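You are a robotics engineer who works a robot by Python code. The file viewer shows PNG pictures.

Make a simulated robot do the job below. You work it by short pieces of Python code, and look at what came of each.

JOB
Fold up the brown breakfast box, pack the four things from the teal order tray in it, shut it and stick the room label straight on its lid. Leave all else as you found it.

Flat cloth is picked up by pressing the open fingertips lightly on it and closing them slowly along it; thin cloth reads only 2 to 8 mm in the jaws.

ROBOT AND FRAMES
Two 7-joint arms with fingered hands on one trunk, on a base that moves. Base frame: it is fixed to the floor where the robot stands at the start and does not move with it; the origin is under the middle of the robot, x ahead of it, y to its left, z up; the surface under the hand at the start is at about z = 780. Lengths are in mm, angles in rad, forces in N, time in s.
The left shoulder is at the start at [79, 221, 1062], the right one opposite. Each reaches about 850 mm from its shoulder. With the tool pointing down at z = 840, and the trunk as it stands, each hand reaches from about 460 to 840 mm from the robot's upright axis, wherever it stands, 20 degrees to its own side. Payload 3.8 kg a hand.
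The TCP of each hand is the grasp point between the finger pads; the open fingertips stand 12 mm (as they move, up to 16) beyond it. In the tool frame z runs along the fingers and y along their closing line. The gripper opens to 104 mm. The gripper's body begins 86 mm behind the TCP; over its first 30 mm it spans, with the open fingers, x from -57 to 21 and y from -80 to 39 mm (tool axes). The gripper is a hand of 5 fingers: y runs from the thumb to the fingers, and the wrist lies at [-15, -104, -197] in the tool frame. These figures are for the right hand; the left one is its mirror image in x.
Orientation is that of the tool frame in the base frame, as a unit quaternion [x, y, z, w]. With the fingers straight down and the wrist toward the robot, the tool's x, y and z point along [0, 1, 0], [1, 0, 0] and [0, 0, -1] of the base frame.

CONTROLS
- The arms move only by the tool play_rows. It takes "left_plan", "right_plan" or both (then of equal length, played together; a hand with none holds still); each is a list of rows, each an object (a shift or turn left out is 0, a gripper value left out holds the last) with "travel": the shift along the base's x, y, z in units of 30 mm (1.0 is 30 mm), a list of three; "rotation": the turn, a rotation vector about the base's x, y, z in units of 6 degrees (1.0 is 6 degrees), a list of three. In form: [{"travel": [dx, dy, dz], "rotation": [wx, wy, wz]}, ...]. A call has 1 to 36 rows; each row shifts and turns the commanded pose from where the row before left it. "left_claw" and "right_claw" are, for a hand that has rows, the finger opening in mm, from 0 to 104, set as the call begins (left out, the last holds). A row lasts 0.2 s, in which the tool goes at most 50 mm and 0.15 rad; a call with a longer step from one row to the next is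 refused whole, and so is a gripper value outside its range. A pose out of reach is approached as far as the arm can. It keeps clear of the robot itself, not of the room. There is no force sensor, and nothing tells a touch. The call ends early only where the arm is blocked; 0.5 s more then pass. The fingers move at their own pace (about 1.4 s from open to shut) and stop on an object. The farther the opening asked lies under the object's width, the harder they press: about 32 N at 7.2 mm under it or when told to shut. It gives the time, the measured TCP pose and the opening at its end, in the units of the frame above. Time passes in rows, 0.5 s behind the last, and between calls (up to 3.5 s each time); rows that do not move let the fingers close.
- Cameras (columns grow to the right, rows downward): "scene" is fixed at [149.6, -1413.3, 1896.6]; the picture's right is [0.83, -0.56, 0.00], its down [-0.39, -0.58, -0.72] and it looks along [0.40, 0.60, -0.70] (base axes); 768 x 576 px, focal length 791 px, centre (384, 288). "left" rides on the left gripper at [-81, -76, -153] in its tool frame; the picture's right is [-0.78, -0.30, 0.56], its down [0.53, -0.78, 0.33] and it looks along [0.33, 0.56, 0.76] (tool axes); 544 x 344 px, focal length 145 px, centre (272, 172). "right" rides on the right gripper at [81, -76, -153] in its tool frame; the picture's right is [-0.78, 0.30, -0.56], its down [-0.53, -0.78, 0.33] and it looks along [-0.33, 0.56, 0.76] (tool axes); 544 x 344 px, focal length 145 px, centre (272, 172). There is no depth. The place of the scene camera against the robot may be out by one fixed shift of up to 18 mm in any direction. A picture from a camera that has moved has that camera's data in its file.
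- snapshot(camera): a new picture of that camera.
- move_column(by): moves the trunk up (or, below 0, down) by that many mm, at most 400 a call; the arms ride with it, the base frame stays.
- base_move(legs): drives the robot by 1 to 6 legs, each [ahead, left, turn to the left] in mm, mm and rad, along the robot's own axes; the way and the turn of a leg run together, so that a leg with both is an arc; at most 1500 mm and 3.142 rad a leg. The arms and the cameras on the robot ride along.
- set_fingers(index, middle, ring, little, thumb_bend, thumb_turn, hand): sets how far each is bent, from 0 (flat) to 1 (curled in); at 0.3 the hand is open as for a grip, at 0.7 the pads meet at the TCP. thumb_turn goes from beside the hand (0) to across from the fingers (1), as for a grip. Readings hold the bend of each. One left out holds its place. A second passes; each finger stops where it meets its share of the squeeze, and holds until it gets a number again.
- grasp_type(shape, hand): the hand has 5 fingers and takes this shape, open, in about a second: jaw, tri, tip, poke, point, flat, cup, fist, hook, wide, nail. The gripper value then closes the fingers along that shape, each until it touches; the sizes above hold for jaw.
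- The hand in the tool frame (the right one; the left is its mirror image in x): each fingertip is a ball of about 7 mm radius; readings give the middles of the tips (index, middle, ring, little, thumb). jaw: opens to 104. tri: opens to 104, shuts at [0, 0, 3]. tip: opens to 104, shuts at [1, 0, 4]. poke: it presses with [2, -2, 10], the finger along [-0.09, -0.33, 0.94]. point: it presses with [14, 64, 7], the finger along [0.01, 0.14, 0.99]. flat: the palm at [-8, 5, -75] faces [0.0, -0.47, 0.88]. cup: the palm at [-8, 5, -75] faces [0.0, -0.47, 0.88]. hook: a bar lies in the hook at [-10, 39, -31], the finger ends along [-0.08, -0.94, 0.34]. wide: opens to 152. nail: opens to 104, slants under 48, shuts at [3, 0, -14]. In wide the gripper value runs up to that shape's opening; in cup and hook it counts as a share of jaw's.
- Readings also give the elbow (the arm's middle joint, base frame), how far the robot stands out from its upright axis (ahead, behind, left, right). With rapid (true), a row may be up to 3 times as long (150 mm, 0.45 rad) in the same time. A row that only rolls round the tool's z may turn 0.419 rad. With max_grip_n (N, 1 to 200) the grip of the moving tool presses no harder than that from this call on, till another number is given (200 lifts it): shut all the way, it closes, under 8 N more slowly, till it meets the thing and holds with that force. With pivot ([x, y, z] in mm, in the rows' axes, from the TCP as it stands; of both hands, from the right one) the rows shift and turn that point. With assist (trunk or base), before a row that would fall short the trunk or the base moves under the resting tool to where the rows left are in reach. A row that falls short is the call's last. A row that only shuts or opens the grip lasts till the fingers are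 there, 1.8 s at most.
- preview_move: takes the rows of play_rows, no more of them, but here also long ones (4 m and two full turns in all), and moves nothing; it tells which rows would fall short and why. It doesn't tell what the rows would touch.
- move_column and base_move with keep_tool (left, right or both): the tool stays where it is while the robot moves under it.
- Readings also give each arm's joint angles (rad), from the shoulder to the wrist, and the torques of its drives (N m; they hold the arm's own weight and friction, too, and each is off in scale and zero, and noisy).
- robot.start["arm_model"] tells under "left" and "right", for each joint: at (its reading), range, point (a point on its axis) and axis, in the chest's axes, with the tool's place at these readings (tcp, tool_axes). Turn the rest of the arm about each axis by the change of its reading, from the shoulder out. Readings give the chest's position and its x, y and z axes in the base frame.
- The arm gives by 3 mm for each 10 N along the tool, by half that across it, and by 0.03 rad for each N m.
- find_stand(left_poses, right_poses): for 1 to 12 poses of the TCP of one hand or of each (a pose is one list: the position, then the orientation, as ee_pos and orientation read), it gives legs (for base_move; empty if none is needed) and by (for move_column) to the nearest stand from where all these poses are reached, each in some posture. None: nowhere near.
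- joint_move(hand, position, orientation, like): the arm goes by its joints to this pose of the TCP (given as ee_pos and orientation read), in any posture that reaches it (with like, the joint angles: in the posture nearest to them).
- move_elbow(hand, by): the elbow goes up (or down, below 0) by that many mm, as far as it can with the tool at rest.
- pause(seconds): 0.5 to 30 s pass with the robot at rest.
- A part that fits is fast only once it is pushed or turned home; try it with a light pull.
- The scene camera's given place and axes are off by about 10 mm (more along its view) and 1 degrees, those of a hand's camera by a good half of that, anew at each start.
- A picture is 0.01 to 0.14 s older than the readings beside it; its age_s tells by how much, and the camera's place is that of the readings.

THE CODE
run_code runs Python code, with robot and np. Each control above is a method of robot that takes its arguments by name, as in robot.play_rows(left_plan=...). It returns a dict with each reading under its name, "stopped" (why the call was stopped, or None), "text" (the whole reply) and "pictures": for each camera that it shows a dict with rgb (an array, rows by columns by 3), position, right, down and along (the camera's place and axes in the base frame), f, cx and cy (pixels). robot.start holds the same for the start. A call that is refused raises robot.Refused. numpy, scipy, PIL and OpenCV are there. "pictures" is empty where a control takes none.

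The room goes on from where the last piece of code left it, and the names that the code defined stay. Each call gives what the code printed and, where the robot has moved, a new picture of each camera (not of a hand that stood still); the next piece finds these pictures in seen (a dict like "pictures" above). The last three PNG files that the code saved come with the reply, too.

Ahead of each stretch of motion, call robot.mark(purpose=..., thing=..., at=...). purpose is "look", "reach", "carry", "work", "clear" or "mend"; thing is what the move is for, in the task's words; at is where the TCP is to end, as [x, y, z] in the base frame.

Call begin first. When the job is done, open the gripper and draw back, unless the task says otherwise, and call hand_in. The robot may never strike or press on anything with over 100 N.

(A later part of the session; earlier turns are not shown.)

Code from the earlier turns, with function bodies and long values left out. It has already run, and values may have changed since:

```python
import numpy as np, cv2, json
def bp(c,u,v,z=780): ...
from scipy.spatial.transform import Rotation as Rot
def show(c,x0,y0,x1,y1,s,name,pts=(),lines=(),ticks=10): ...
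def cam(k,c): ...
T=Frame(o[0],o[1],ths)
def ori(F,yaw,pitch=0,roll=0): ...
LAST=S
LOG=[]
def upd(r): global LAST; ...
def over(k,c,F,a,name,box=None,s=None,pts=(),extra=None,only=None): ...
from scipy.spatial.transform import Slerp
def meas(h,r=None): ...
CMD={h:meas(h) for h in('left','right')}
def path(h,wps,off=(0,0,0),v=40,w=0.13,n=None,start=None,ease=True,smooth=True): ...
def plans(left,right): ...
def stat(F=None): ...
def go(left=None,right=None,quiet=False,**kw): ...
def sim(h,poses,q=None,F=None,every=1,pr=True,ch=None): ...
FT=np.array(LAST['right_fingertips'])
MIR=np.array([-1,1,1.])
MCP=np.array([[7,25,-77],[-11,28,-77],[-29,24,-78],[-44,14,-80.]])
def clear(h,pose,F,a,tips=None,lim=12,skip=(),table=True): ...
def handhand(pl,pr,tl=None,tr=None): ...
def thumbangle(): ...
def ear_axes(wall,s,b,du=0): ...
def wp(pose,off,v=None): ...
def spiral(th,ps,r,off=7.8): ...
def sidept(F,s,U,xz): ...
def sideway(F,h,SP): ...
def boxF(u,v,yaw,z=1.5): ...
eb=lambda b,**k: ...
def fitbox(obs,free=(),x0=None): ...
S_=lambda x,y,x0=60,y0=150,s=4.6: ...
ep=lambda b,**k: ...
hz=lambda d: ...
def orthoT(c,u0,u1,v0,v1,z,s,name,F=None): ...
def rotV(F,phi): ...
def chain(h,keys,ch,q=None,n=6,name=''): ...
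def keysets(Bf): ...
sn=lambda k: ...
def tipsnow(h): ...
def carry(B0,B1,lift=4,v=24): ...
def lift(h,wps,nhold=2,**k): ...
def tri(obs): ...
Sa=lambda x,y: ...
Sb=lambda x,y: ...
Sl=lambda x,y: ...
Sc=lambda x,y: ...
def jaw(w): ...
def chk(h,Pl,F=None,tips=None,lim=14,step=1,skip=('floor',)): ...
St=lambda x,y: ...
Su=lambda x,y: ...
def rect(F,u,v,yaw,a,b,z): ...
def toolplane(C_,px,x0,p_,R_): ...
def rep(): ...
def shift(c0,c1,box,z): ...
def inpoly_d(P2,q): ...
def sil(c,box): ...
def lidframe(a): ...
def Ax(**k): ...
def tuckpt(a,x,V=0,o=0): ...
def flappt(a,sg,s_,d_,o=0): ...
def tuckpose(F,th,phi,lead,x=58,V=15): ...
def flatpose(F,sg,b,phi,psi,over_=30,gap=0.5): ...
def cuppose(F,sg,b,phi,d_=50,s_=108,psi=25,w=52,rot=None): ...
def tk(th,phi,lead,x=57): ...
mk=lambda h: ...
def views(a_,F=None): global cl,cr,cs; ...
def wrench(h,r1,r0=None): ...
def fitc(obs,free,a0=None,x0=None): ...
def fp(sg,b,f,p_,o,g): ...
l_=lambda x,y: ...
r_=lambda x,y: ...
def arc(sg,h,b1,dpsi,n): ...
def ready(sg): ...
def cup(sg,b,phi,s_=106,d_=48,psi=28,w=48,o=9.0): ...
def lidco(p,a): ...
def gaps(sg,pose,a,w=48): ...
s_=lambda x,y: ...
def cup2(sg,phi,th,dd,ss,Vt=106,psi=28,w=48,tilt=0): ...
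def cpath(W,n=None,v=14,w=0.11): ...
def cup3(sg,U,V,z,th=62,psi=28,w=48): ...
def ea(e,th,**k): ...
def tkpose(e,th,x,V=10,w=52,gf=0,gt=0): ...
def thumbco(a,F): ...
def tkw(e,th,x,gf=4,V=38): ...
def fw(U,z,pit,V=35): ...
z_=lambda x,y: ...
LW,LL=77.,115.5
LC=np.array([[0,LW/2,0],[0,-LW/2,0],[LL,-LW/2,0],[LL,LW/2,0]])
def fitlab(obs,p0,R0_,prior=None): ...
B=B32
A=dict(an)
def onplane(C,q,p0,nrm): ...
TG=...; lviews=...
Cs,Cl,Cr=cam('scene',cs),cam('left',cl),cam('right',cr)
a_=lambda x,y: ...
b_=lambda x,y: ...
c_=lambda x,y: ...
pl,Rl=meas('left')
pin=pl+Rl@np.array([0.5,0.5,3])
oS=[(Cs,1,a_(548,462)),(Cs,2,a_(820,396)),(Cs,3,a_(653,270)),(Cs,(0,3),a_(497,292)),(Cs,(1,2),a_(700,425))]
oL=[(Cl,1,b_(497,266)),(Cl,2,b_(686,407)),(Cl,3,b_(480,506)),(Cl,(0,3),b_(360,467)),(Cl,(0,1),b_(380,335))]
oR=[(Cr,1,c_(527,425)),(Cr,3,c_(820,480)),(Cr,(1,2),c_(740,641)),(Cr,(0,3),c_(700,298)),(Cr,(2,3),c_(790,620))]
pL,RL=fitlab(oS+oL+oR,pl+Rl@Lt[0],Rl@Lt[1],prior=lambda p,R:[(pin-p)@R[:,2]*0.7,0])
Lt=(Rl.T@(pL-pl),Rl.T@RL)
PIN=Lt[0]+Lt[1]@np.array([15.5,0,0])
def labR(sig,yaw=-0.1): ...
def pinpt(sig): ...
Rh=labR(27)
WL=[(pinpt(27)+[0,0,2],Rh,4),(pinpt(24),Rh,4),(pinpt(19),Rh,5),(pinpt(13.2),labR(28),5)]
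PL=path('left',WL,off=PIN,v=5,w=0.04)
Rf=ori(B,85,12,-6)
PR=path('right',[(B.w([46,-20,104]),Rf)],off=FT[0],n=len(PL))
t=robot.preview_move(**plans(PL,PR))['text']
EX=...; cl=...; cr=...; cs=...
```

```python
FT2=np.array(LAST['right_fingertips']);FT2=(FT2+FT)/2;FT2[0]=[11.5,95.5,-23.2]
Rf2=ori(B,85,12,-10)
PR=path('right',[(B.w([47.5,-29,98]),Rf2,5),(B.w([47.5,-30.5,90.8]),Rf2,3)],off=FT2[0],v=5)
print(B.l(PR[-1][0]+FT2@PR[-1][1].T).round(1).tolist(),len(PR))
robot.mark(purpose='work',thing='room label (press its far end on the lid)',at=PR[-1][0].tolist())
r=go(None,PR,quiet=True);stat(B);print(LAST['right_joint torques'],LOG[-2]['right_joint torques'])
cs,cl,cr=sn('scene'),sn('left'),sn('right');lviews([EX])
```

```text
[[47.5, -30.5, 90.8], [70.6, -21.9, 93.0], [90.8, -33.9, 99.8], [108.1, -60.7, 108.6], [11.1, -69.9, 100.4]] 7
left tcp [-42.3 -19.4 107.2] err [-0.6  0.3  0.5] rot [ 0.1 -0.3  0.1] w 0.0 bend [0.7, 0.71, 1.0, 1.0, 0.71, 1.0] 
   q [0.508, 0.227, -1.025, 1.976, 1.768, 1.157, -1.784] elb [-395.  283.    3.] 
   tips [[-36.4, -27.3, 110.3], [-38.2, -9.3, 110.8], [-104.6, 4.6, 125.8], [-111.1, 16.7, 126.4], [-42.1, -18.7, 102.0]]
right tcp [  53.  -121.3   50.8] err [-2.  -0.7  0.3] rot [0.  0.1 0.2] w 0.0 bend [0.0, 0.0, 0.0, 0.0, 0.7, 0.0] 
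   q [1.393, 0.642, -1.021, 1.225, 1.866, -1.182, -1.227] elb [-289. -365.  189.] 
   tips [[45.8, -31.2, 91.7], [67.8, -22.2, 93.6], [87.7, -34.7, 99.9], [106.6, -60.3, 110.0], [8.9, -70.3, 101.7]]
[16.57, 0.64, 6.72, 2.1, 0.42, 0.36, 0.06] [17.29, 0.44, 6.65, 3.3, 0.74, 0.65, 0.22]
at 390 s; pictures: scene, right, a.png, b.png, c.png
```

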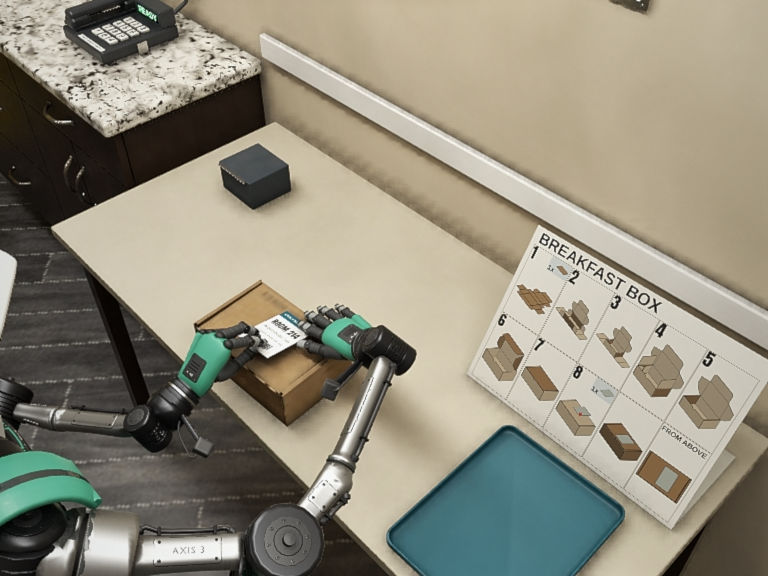

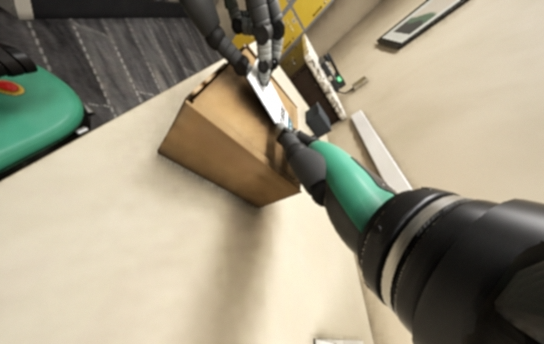

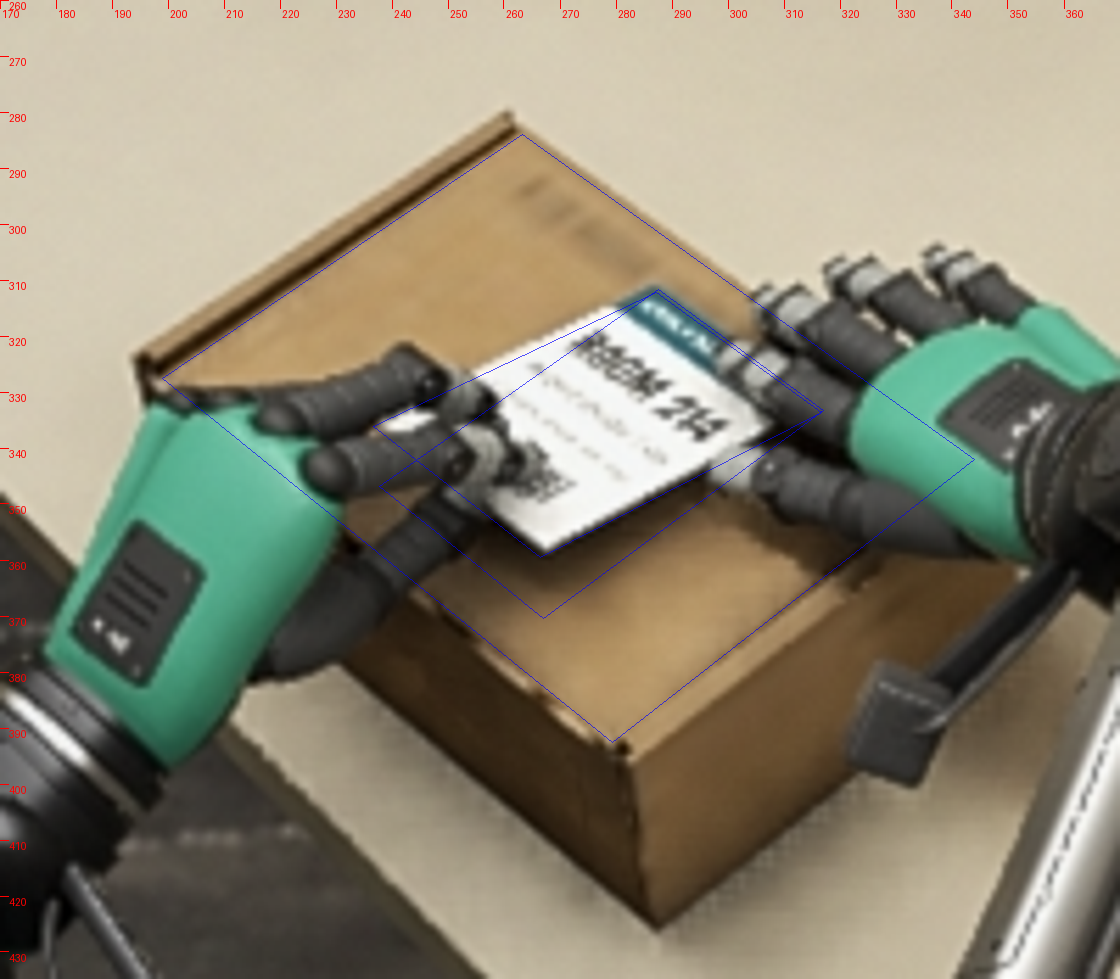

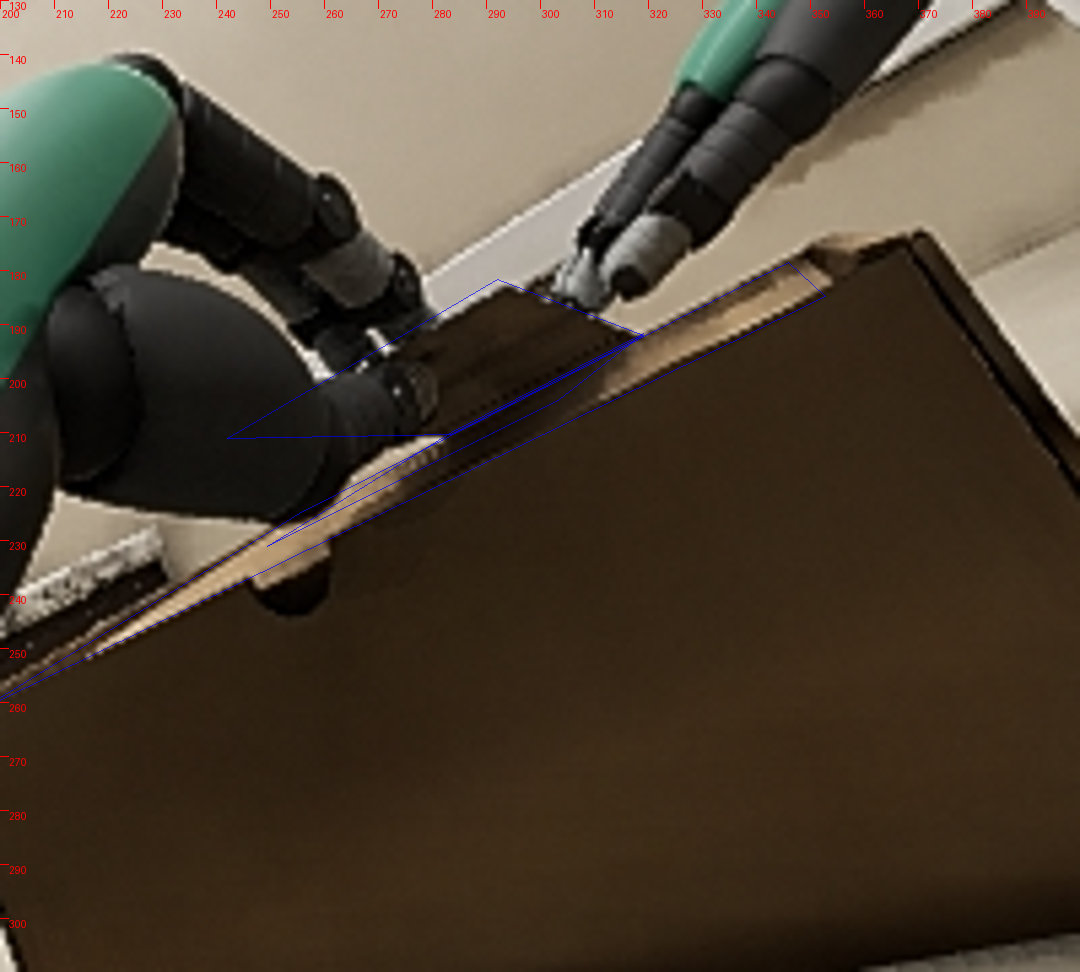

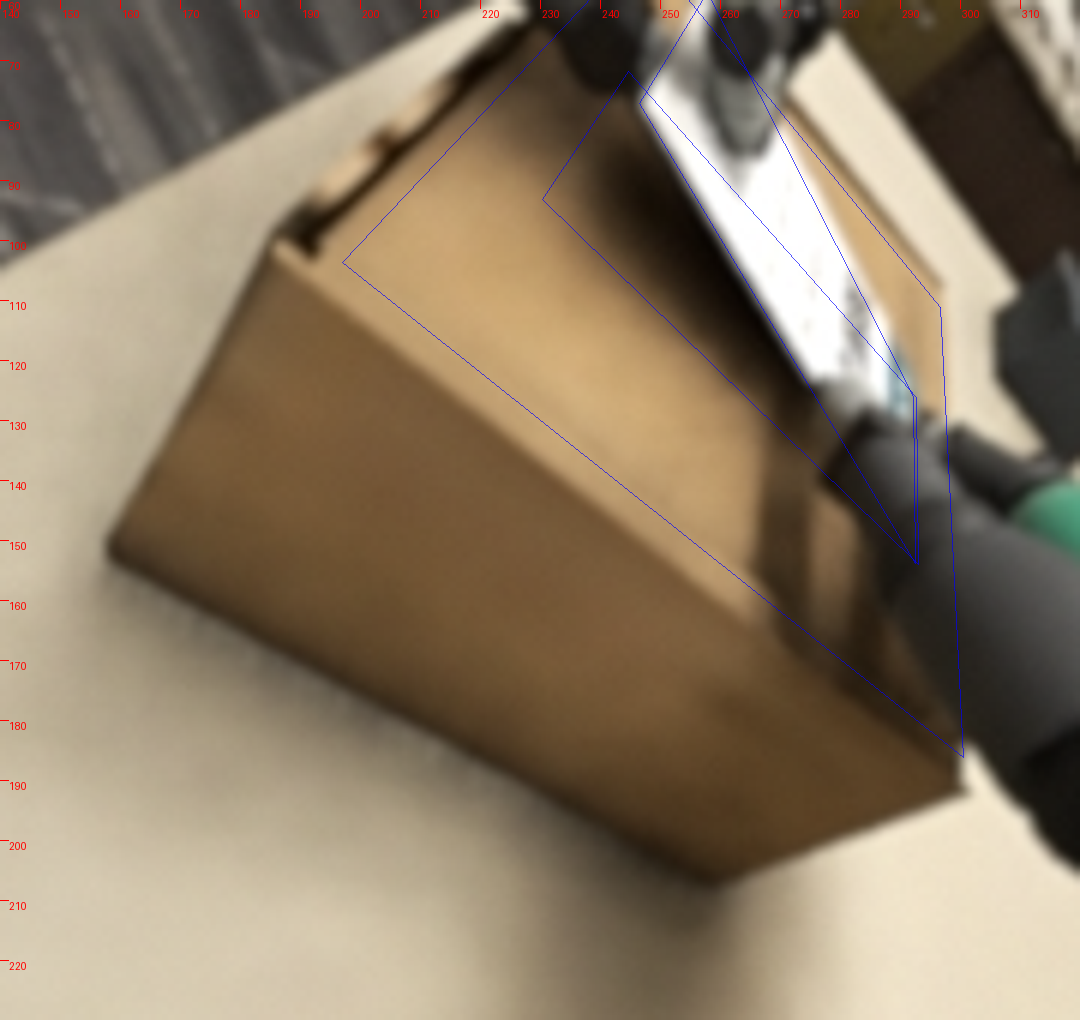

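```python
p,R=CMD['left']
PL=[(p+B.R@np.array(d,float),R) for d in[[0,0,0.8],[0,0,1.8],[-1,0,2.5],[-5,0,2.5],[-12,0,2.5],[-20,0,2.5],[-29,0,3],[-39,0,5],[-45,0,7]]]
p,R=CMD['right']
PR=[(p+[0,0,-d],R) for d in[1.5,2.8,3.2,3.4,3.6,3.9,4.2,4.2,4.2]]
t=robot.preview_move(**plans(PL,PR))['text'];print(t[:30])
if 'every row is in reach' in t:
    robot.mark(purpose='clear',thing='room label',at=PL[-1][0].tolist())
    r=go(PL,PR,quiet=True,left_claw=12,right_claw=104,max_grip_n=200);stat(B);print(LAST['right_joint torques'])
    cs,cl,cr=sn('scene'),sn('left'),sn('right');lviews([])
```

```text
every row is in reach
left fin
left tcp [-87.2 -18.9 113.7] err [-0.4  0.9 -0. ] rot [ 0.1 -0.2  0.2] w 12.8 bend [0.66, 0.66, 0.95, 0.96, 0.65, 1.0] 
   q [0.44, 0.25, -1.093, 2.089, 1.709, 1.222, -1.841] elb [-414.  289.   -5.] 
   tips [[-79.7, -27.2, 123.3], [-78.9, -9.2, 124.4], [-143.3, 5.5, 127.0], [-148.8, 15.6, 128.9], [-89.9, -19.4, 99.1]]
right tcp [  53.6 -121.6   47.7] err [-1.4 -1.1  1.4] rot [0.3 0.  0. ] w 95.9 bend [0.0, 0.0, 0.0, 0.0, 0.7, 0.0] 
   q [1.386, 0.639, -1.019, 1.218, 1.866, -1.18, -1.236] elb [-290. -362.  187.] 
   tips [[45.5, -31.9, 89.7], [68.7, -22.9, 91.3], [88.4, -35.3, 97.2], [107.2, -61.1, 107.3], [9.5, -70.7, 98.7]]
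[15.84, 1.2, 6.17, 2.41, 0.24, 0.41, 0.12]
at 393 s; pictures: scene, right, left, a.png, b.png, c.png
```

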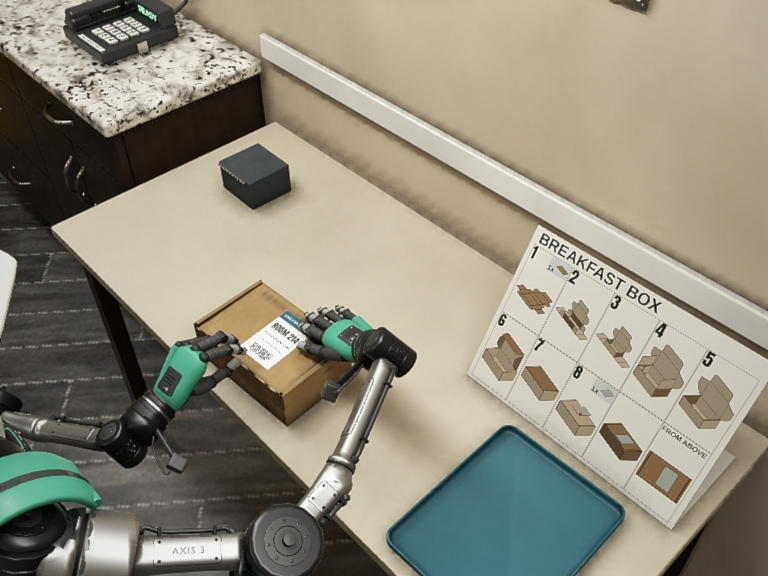

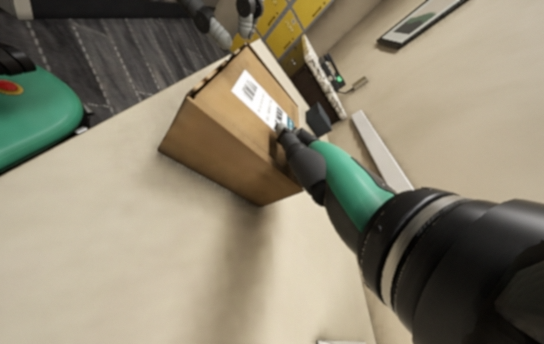

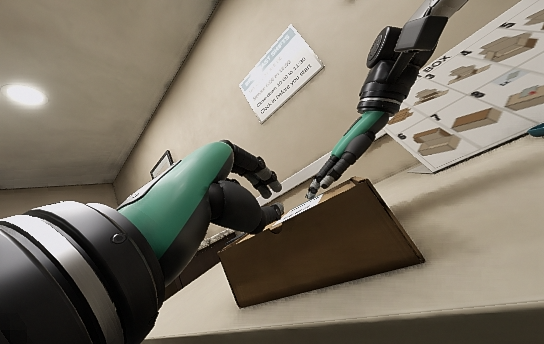

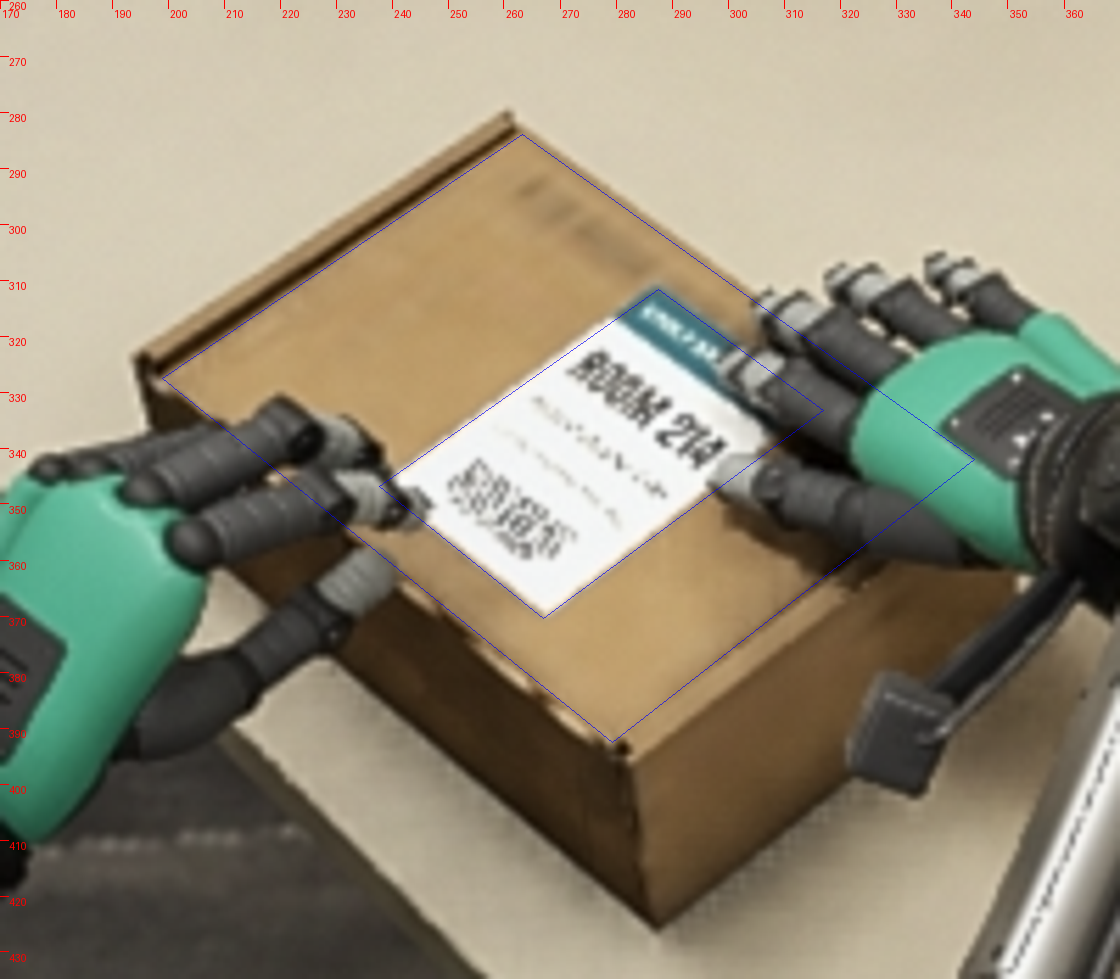

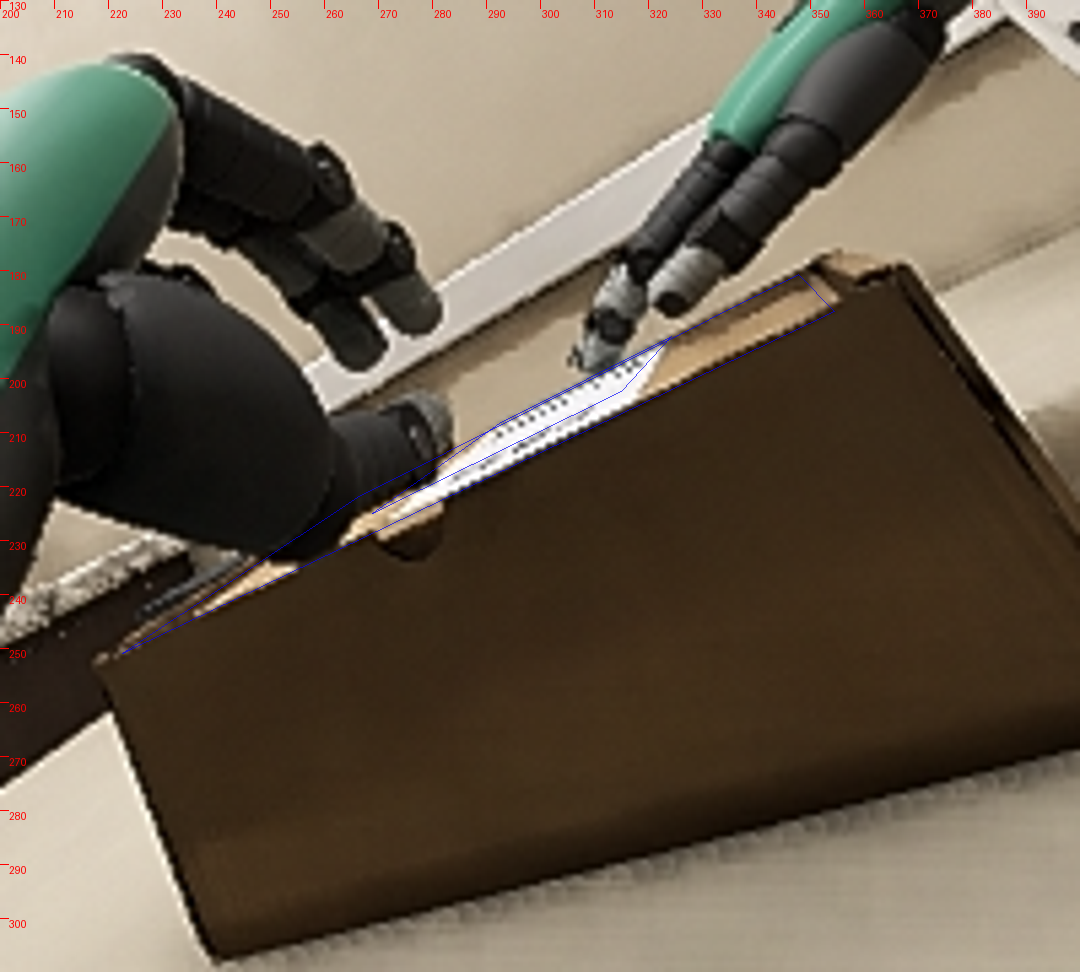

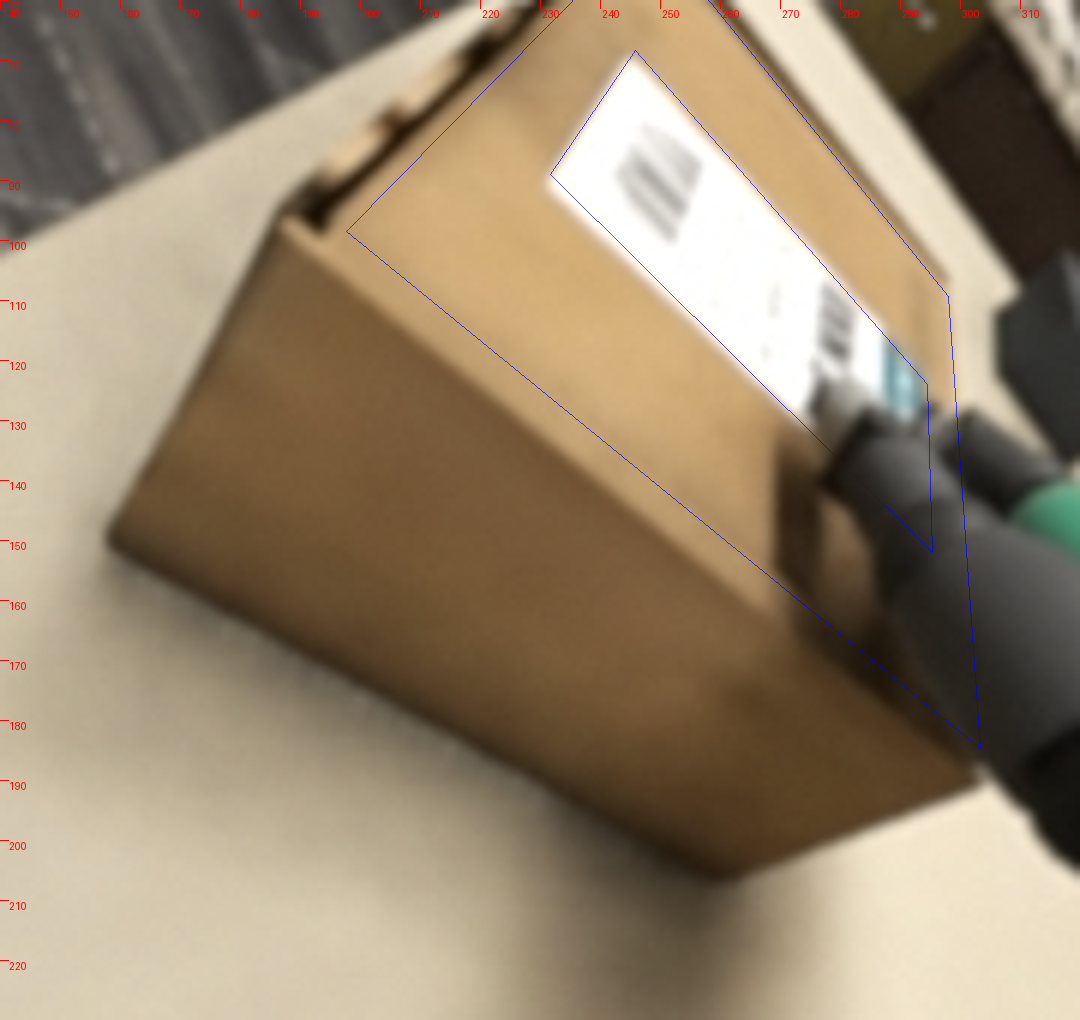

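```python
Rd=ori(B,87,15,3);print(((FT2-FT2[0])@Rd.T@B.R).round(1).tolist())
def dab(U,V,zc): return [(B.w([U,V,zc+7]),Rd),(B.w([U,V,zc]),Rd),(B.w([U,V,zc-6.5]),Rd),(B.w([U,V,zc-6.5]),Rd),(B.w([U,V,zc-6.5]),Rd),(B.w([U,V,zc+3]),Rd)]
p,R=CMD['right'];f0=p+R@FT2[0]
sl=Slerp([0,1],Rot.from_matrix([R,Rd]))
pts=[(f0+[0,0,9],R),(B.w([30,-36,101]),sl(0.45).as_matrix()),(B.w([12,-42,101]),sl(0.9).as_matrix())]+dab(6,-44,90.3)+[(B.w([6,-24,100]),Rd)]+dab(6,-4,90.3)+[(B.w([-19,-4,100]),Rd)]+dab(-44,-4,88.3)+[(B.w([-44,-24,98]),Rd)]+dab(-44,-44,88.3)+[(B.w([-44,-46,103]),Rd),(B.w([-42,-50,114]),Rd)]
PR=[(a-Q@FT2[0],Q) for a,Q in pts];print(len(PR))
p,R=CMD['left']
PL=path('left',[(T.w([8,-165,148]),R,22),(T.w([28,-50,195]),ori(T,-3,72)),(T.w([75,80,205]),ori(T,-8,72))],v=36);print(len(PL))
TO=np.array([[-8.4,57.4,3],[8.8,58.3,3.8],[25,-8,-51],[36,-9,-56],[0,-59,2.6]])
for i in range(0,14):
    ql=PL[min(i,len(PL)-1)];print(i,T.l(ql[0]).round(),handhand(ql,PR[i],TO,FT2),clear('left',ql,B,A,TO,lim=14))
t=robot.preview_move(**plans(PL,PR))['text'];print(t[:200])
```

```text
[[0.0, 0.0, 0.0], [22.3, 10.6, -2.1], [44.3, 0.1, -0.7], [65.2, -25.4, 2.2], [-30.2, -43.1, 14.1]]
32
11
0 [  23. -182.  123.] idxT/thT:102 
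1 [  10. -173.  138.] idxT/thT:112 
2 [   9. -160.  153.] idxT/thT:124 
3 [  13. -135.  168.] thT/idxT:132 
4 [  19. -100.  183.] thT/idxT:149 
5 [ 26. -63. 193.] thT/idxT:174 
6 [ 32. -31. 197.] thT/idxT:197 
7 [ 42.   1. 201.] thT/idxT:220 
8 [ 54.  32. 203.] thT/midT:240 
9 [ 68.  64. 205.] thT/midT:244 
10 [ 75.  80. 205.] thT/midT:238 
11 [ 75.  80. 205.] thT/midT:240 
12 [ 75.  80. 205.] thT/midT:241 
13 [ 75.  80. 205.] thT/midT:241 
left hand would fall short: row 6, 7, 8 (row 6: joint 4 at its end (1 is at the shoulder); short by 6.0 mm and 0.0 rad; another posture of the arm reaches the last pose; with assist the robot looks fo
at 393 s; pictures: scene
```

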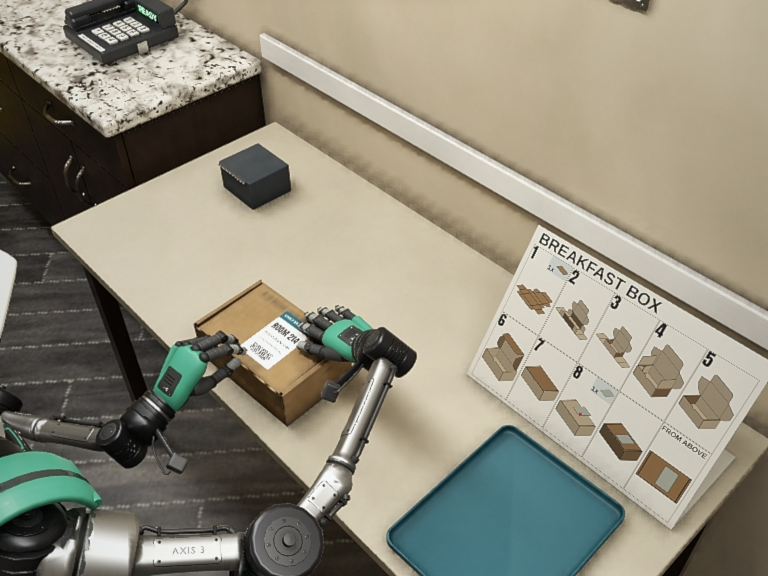

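```python
Rd=ori(B,87,15,0.5)
p,R=CMD['right'];f0=p+R@FT2[0];sl=Slerp([0,1],Rot.from_matrix([R,Rd]))
pts=[(f0+[0,0,10],R),(B.w([30,-36,102]),sl(0.45).as_matrix()),(B.w([12,-42,102]),sl(0.9).as_matrix())]+dab(7,-43,90.5)+[(B.w([7,-24,101]),Rd)]+dab(7,-4,90.5)+[(B.w([-19,-4,101]),Rd)]+dab(-43,-4,88.5)+[(B.w([-43,-24,99]),Rd)]+dab(-43,-43,88.5)+[(B.w([-43,-46,104]),Rd),(B.w([-41,-52,116]),Rd)]
PR=[(a-Q@FT2[0],Q) for a,Q in pts]
p,R=CMD['left']
PL=path('left',[(T.w([18,-165,150]),ori(T,2,70),22),(T.w([55,-50,180]),ori(T,-2,75)),(T.w([105,90,185]),ori(T,-6,75))],v=36)
for i in range(0,9):
    ql=PL[min(i,len(PL)-1)];print(i,T.l(ql[0]).round(),handhand(ql,PR[i],TO,FT2),clear('left',ql,B,A,TO,lim=20))
t=robot.preview_move(**plans(PL,PR))['text'];print(t[:200])
if 'every row is in reach' in t:
    robot.mark(purpose='work',thing='room label (press it on all over)',at=PR[-1][0].tolist())
    r=go(PL[:19]+PL[-1:]*(19-len(PL)),PR[:20],quiet=True,left_claw=104,right_claw=104);stat(B);print(LAST['right_joint torques'])
    cs,cl,cr=sn('scene'),sn('left'),sn('right');lviews([])
```

```text
0 [  25. -182.  125.] idxT/thT:101 
1 [  18. -172.  143.] idxT/thT:110 
2 [  20. -156.  156.] thT/thT:118 
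3 [  29. -128.  166.] thT/idxT:120 
4 [ 41. -91. 175.] thT/idxT:136 
5 [ 53. -55. 180.] thT/idxT:159 
6 [ 64. -23. 182.] thT/midT:182 
7 [ 75.   9. 183.] thT/midT:206 
8 [ 87.  41. 184.] thT/midT:231 
every row is in reach
left fingertips at the last pose, as now bent (base frame): [[458.0, -296.0, 975.0], [457.0, -278.0, 976.0], [393.0, -265.0, 972.0], [387.0, -254.0, 973.0], [450.0, -287.0, 950.0
left tcp [  3.3 248.9 183.4] err [-1.5 -0.6 -0.1] rot [ 0.2 -0.3  0.1] w 98.6 bend [0.3, 0.3, 0.95, 0.96, 0.34, 0.97] 
   q [0.229, 1.312, -0.401, 2.267, 1.977, 0.846, -0.972] elb [-443.  525.  192.] 
   tips [[18.8, 236.4, 238.2], [23.8, 254.8, 239.5], [-48.5, 283.3, 190.9], [-52.2, 294.3, 192.6], [-10.2, 251.4, 126.0]]
right tcp [-36.7 -91.8  37.2] err [-0.4 -1.1  2.4] rot [ 0.6 -0.3 -0.2] w 95.9 bend [0.0, 0.0, 0.0, 0.0, 0.7, 0.0] 
   q [1.265, 0.77, -1.009, 1.511, 1.958, -1.194, -1.082] elb [-323. -393.  172.] 
   tips [[-43.8, -5.9, 86.6], [-21.2, 6.0, 86.5], [0.5, -5.4, 87.4], [21.9, -31.0, 91.6], [-74.9, -47.9, 98.4]]
[12.86, 0.79, 6.23, 2.07, 0.23, 0.31, 0.1]
at 398 s; pictures: scene, right, left, a.png, b.png, c.png
```

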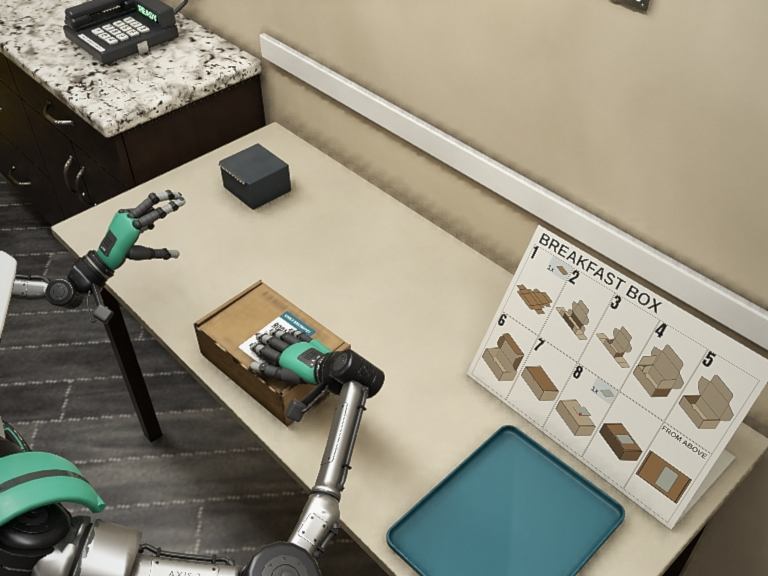

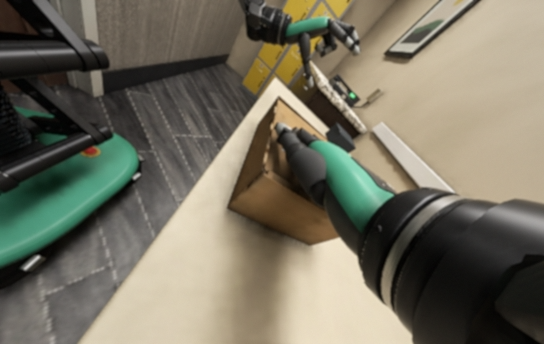

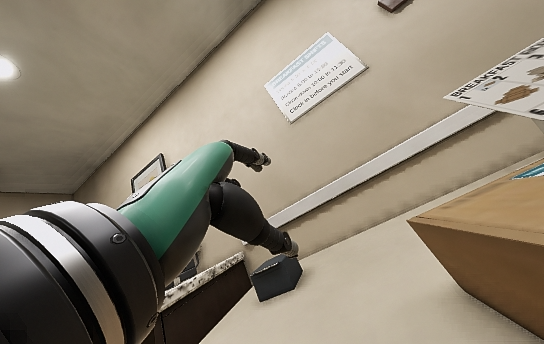

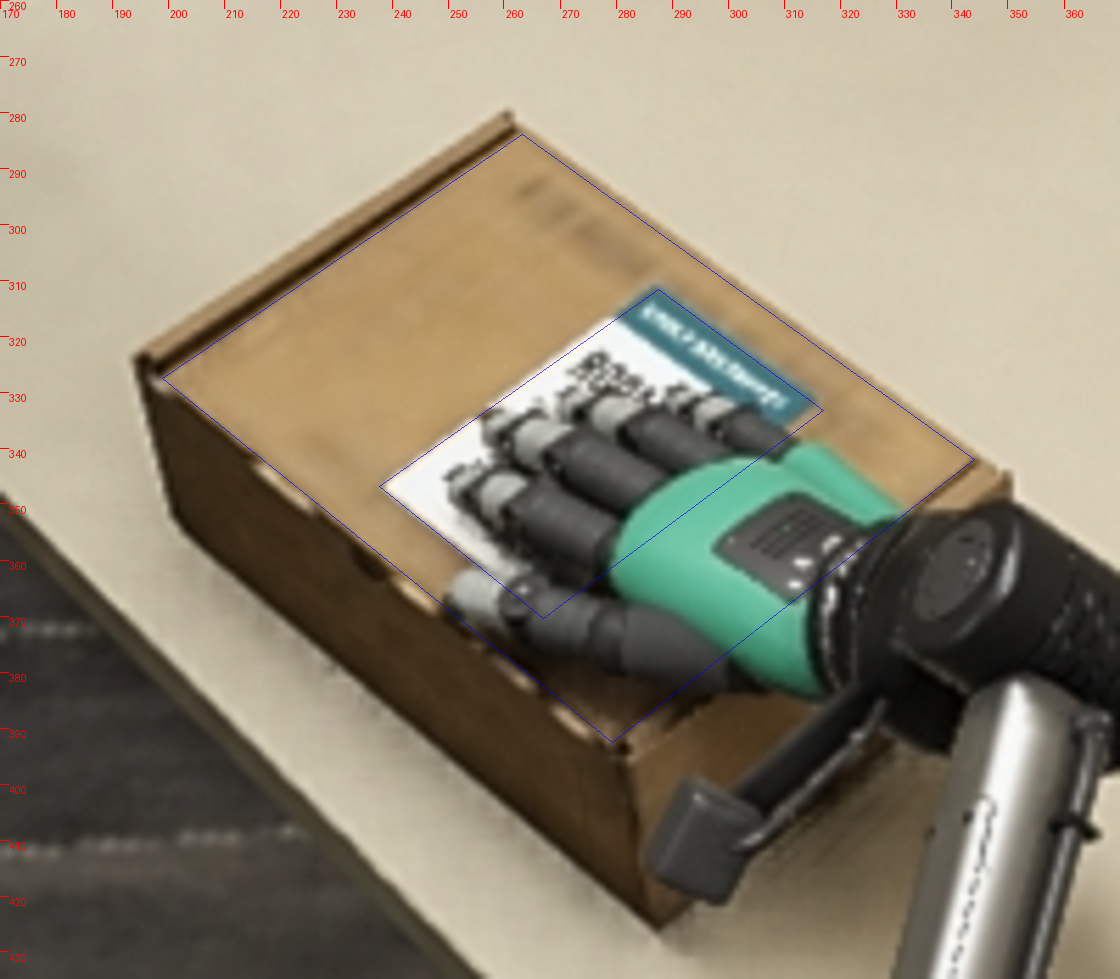

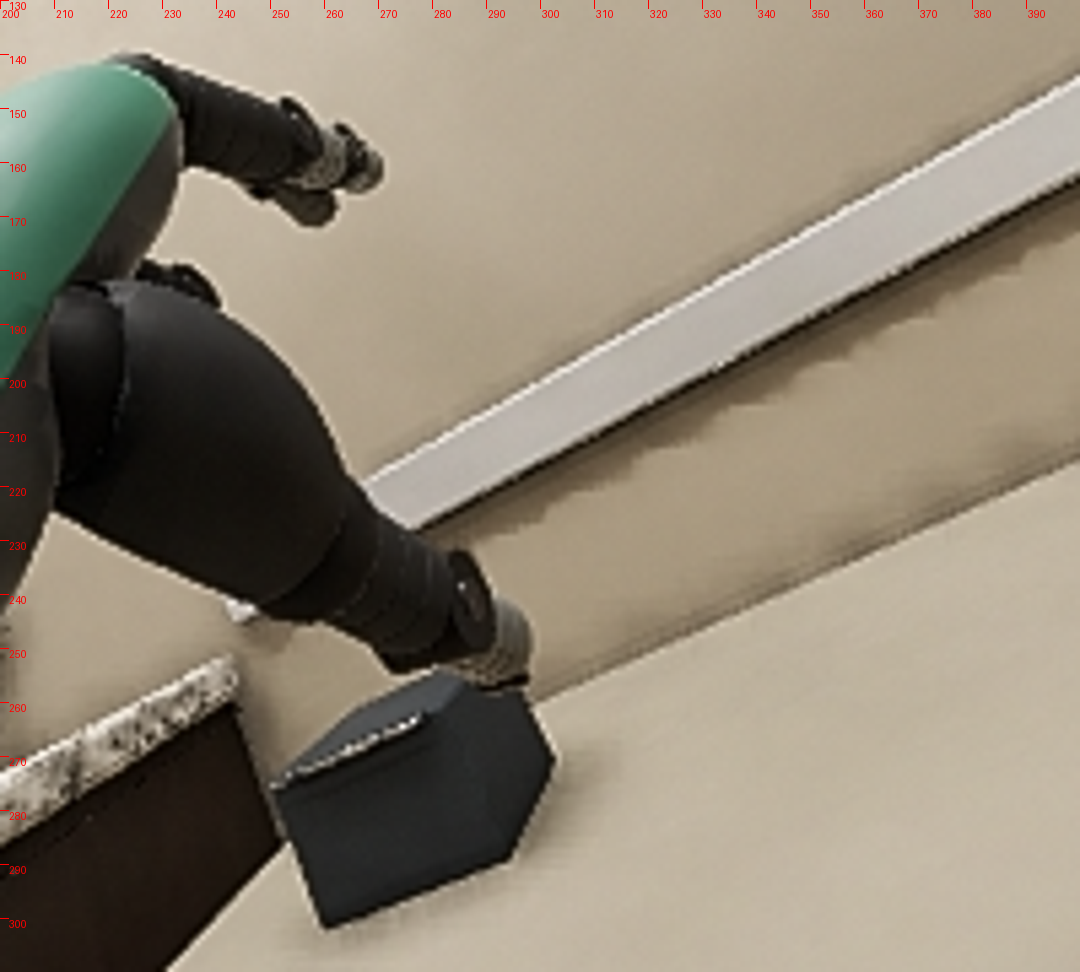

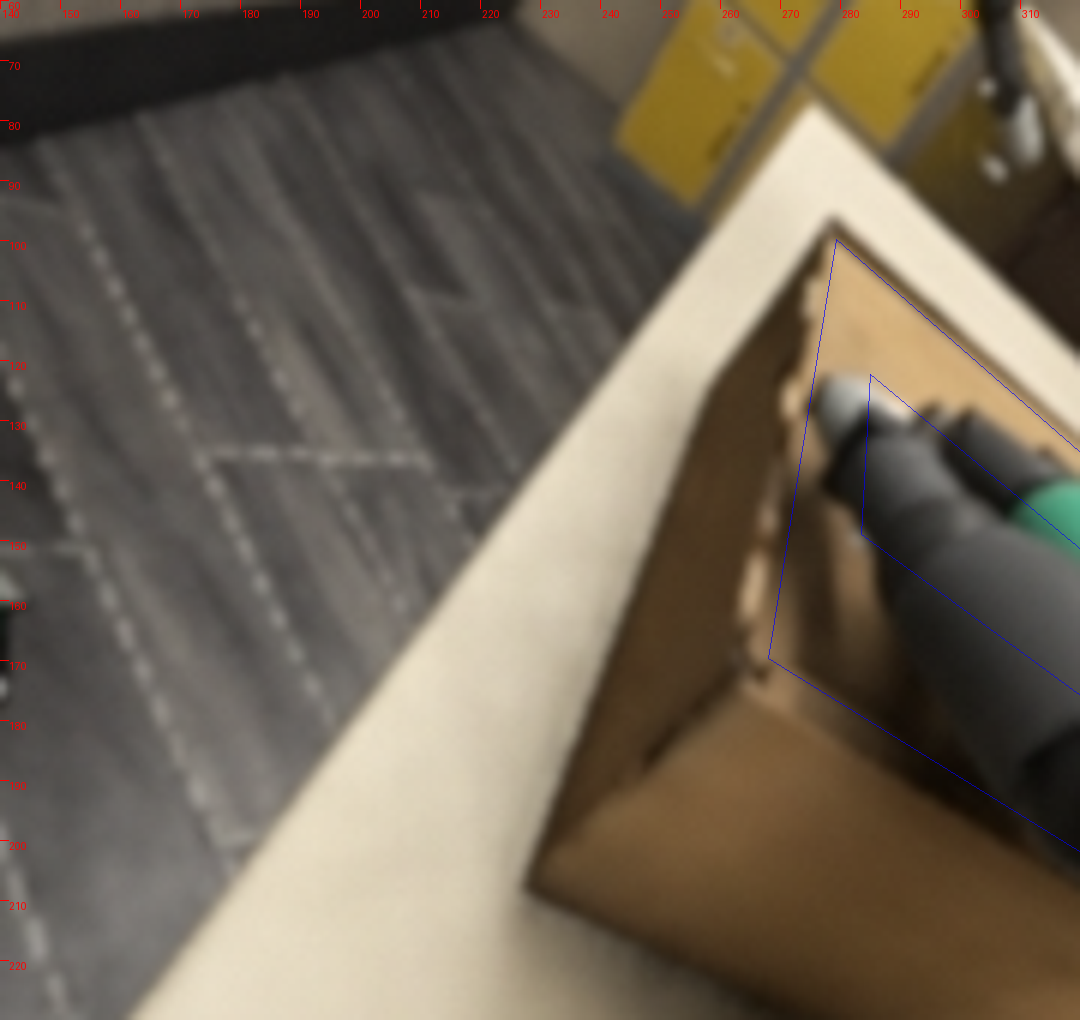

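```python
q=lambda U,V,z:(B.w([U,V,z])-Rd@FT2[0],Rd)
PR=[q(-43,-4,78.5),q(-43,-4,76.5),q(-43,-4,76.5),q(-43,-4,76.5),q(-43,-4,86),q(-43,-8,96),q(-42,-24,99),q(-41,-40,96),q(-41,-42,88),q(-41,-42,80),q(-41,-42,76.5),q(-41,-42,76.5),q(-41,-42,76.5)]
robot.mark(purpose='work',thing='room label (press it on all over)',at=PR[-1][0].tolist())
r=go(None,PR,quiet=True,right_claw=104);stat(B);print(LAST['right_joint torques'])
cs,cl,cr=sn('scene'),sn('left'),sn('right')
over('scene',cs,B,A,'a.png',box=(170,260,370,435),s=5.6,only=['lid'],extra=[TG])
```

```text
left tcp [  2.8 248.9 183.6] err [-2.  -0.6  0.1] rot [ 0.2 -0.3  0.1] w 98.6 bend [0.3, 0.3, 0.95, 0.96, 0.34, 0.97] 
   q [0.229, 1.312, -0.401, 2.267, 1.977, 0.846, -0.972] elb [-443.  525.  192.] 
   tips [[18.2, 236.4, 238.4], [23.3, 254.8, 239.7], [-49.0, 283.3, 191.1], [-52.7, 294.3, 192.8], [-10.7, 251.4, 126.2]]
right tcp [ -35.4 -129.2   34.4] err [-1.2 -0.5  5.1] rot [ 1.4 -0.8 -0.1] w 95.9 bend [0.0, 0.0, 0.0, 0.0, 0.7, 0.0] 
   q [1.222, 0.817, -0.951, 1.471, 2.0, -1.246, -1.175] elb [-336. -402.  170.] 
   tips [[-43.3, -43.7, 88.0], [-19.8, -32.8, 88.2], [2.3, -42.1, 87.1], [22.6, -69.1, 90.2], [-74.2, -86.3, 96.0]]
[11.7, 2.0, 4.22, 2.19, -0.58, 0.18, 0.25]
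at 401 s; pictures: scene, right, a.png
```

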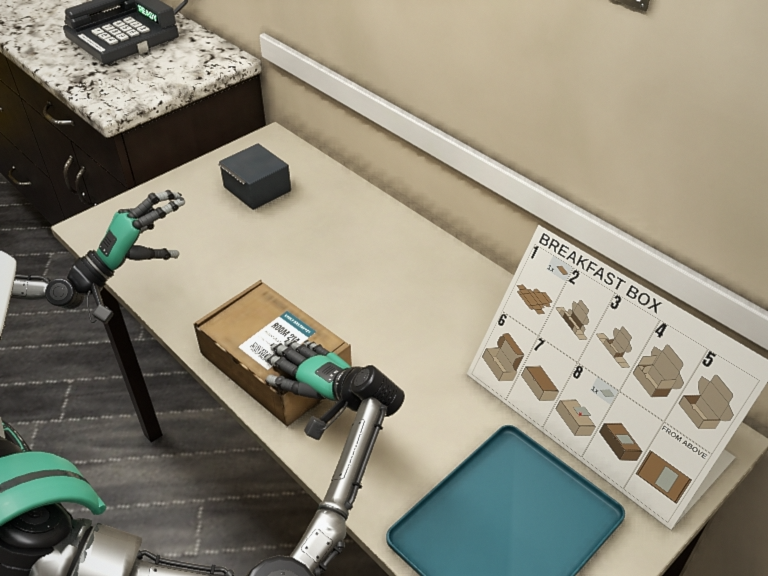

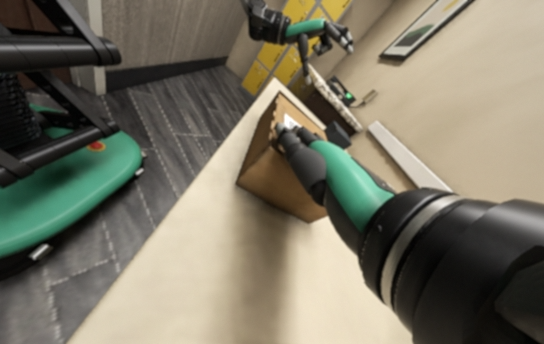

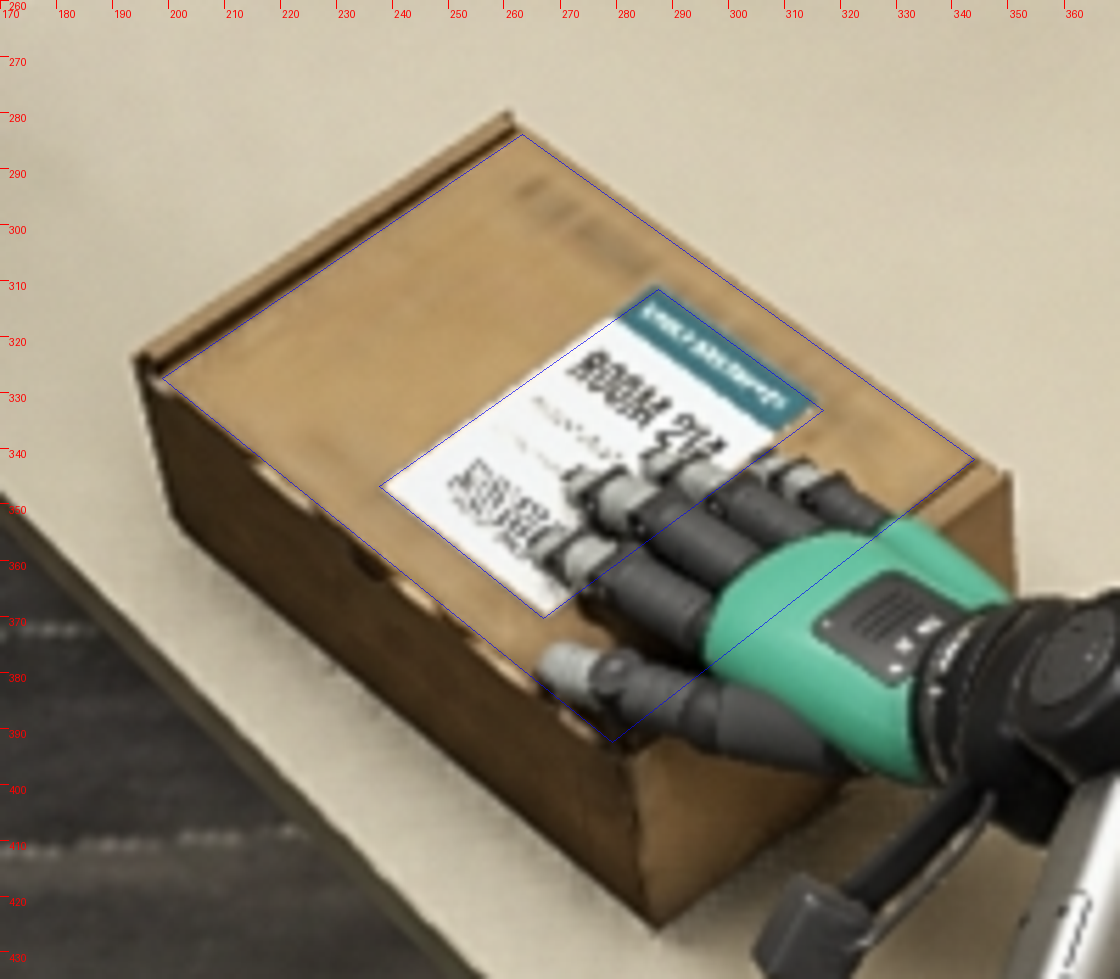

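```python
PR=path('right',[(B.w([-41,-44,104]),Rd,11),(B.w([-36,-110,165]),ori(B,80,8)),(B.w([-30,-200,205]),ori(B,70,5))],off=FT2[0],v=38)
t=robot.preview_move(**plans(None,PR))['text'];print(len(PR),t[:200])
if 'every row is in reach' in t:
    robot.mark(purpose='clear',thing='breakfast box with room label',at=PR[-1][0].tolist())
    r=go(None,PR,quiet=True,right_claw=104);stat(T)
    cs,cl,cr=sn('scene'),sn('left'),sn('right')
    show(cam('scene',cs),180,265,365,435,6,'a.png')
    show(cam('right',cr),150,30,340,200,6,'b.png')
    show(cam('left',cl),390,140,544,344,5.5,'c.png')
```

```text
9 every row is in reach
right fingertips at the last pose, as now bent (base frame): [[515.0, -733.0, 990.0], [539.0, -724.0, 988.0], [560.0, -736.0, 989.0], [579.0, -764.0, 997.0], [482.0, -771.0, 1006
left tcp [103.8  89.3 184.8] err [-1.2 -0.7 -0.2] rot [ 0.2 -0.3  0.1] w 98.6 bend [0.3, 0.3, 0.95, 0.96, 0.34, 0.97] 
   q [0.227, 1.319, -0.396, 2.272, 1.983, 0.848, -0.974] elb [-356.  336.  194.] 
   tips [[120.1, 77.9, 239.6], [123.9, 96.6, 240.9], [50.0, 120.3, 192.3], [45.6, 131.0, 194.0], [90.2, 91.0, 127.4]]
right tcp [  82.7 -456.2  174.6] err [-1.5 -2.8 -0.5] rot [-0.1  0.  -0.2] w 0.1 bend [0.0, 0.0, 0.0, 0.0, 0.7, 0.0] 
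   q [1.482, 1.136, -0.876, 1.527, 1.986, -1.491, -0.881] elb [-239. -643.  245.] 
   tips [[98.2, -363.2, 206.4], [122.8, -360.2, 203.2], [141.3, -373.2, 207.1], [156.2, -402.0, 216.4], [58.6, -394.4, 226.9]]
at 403 s; pictures: scene, right, a.png, b.png, c.png
```

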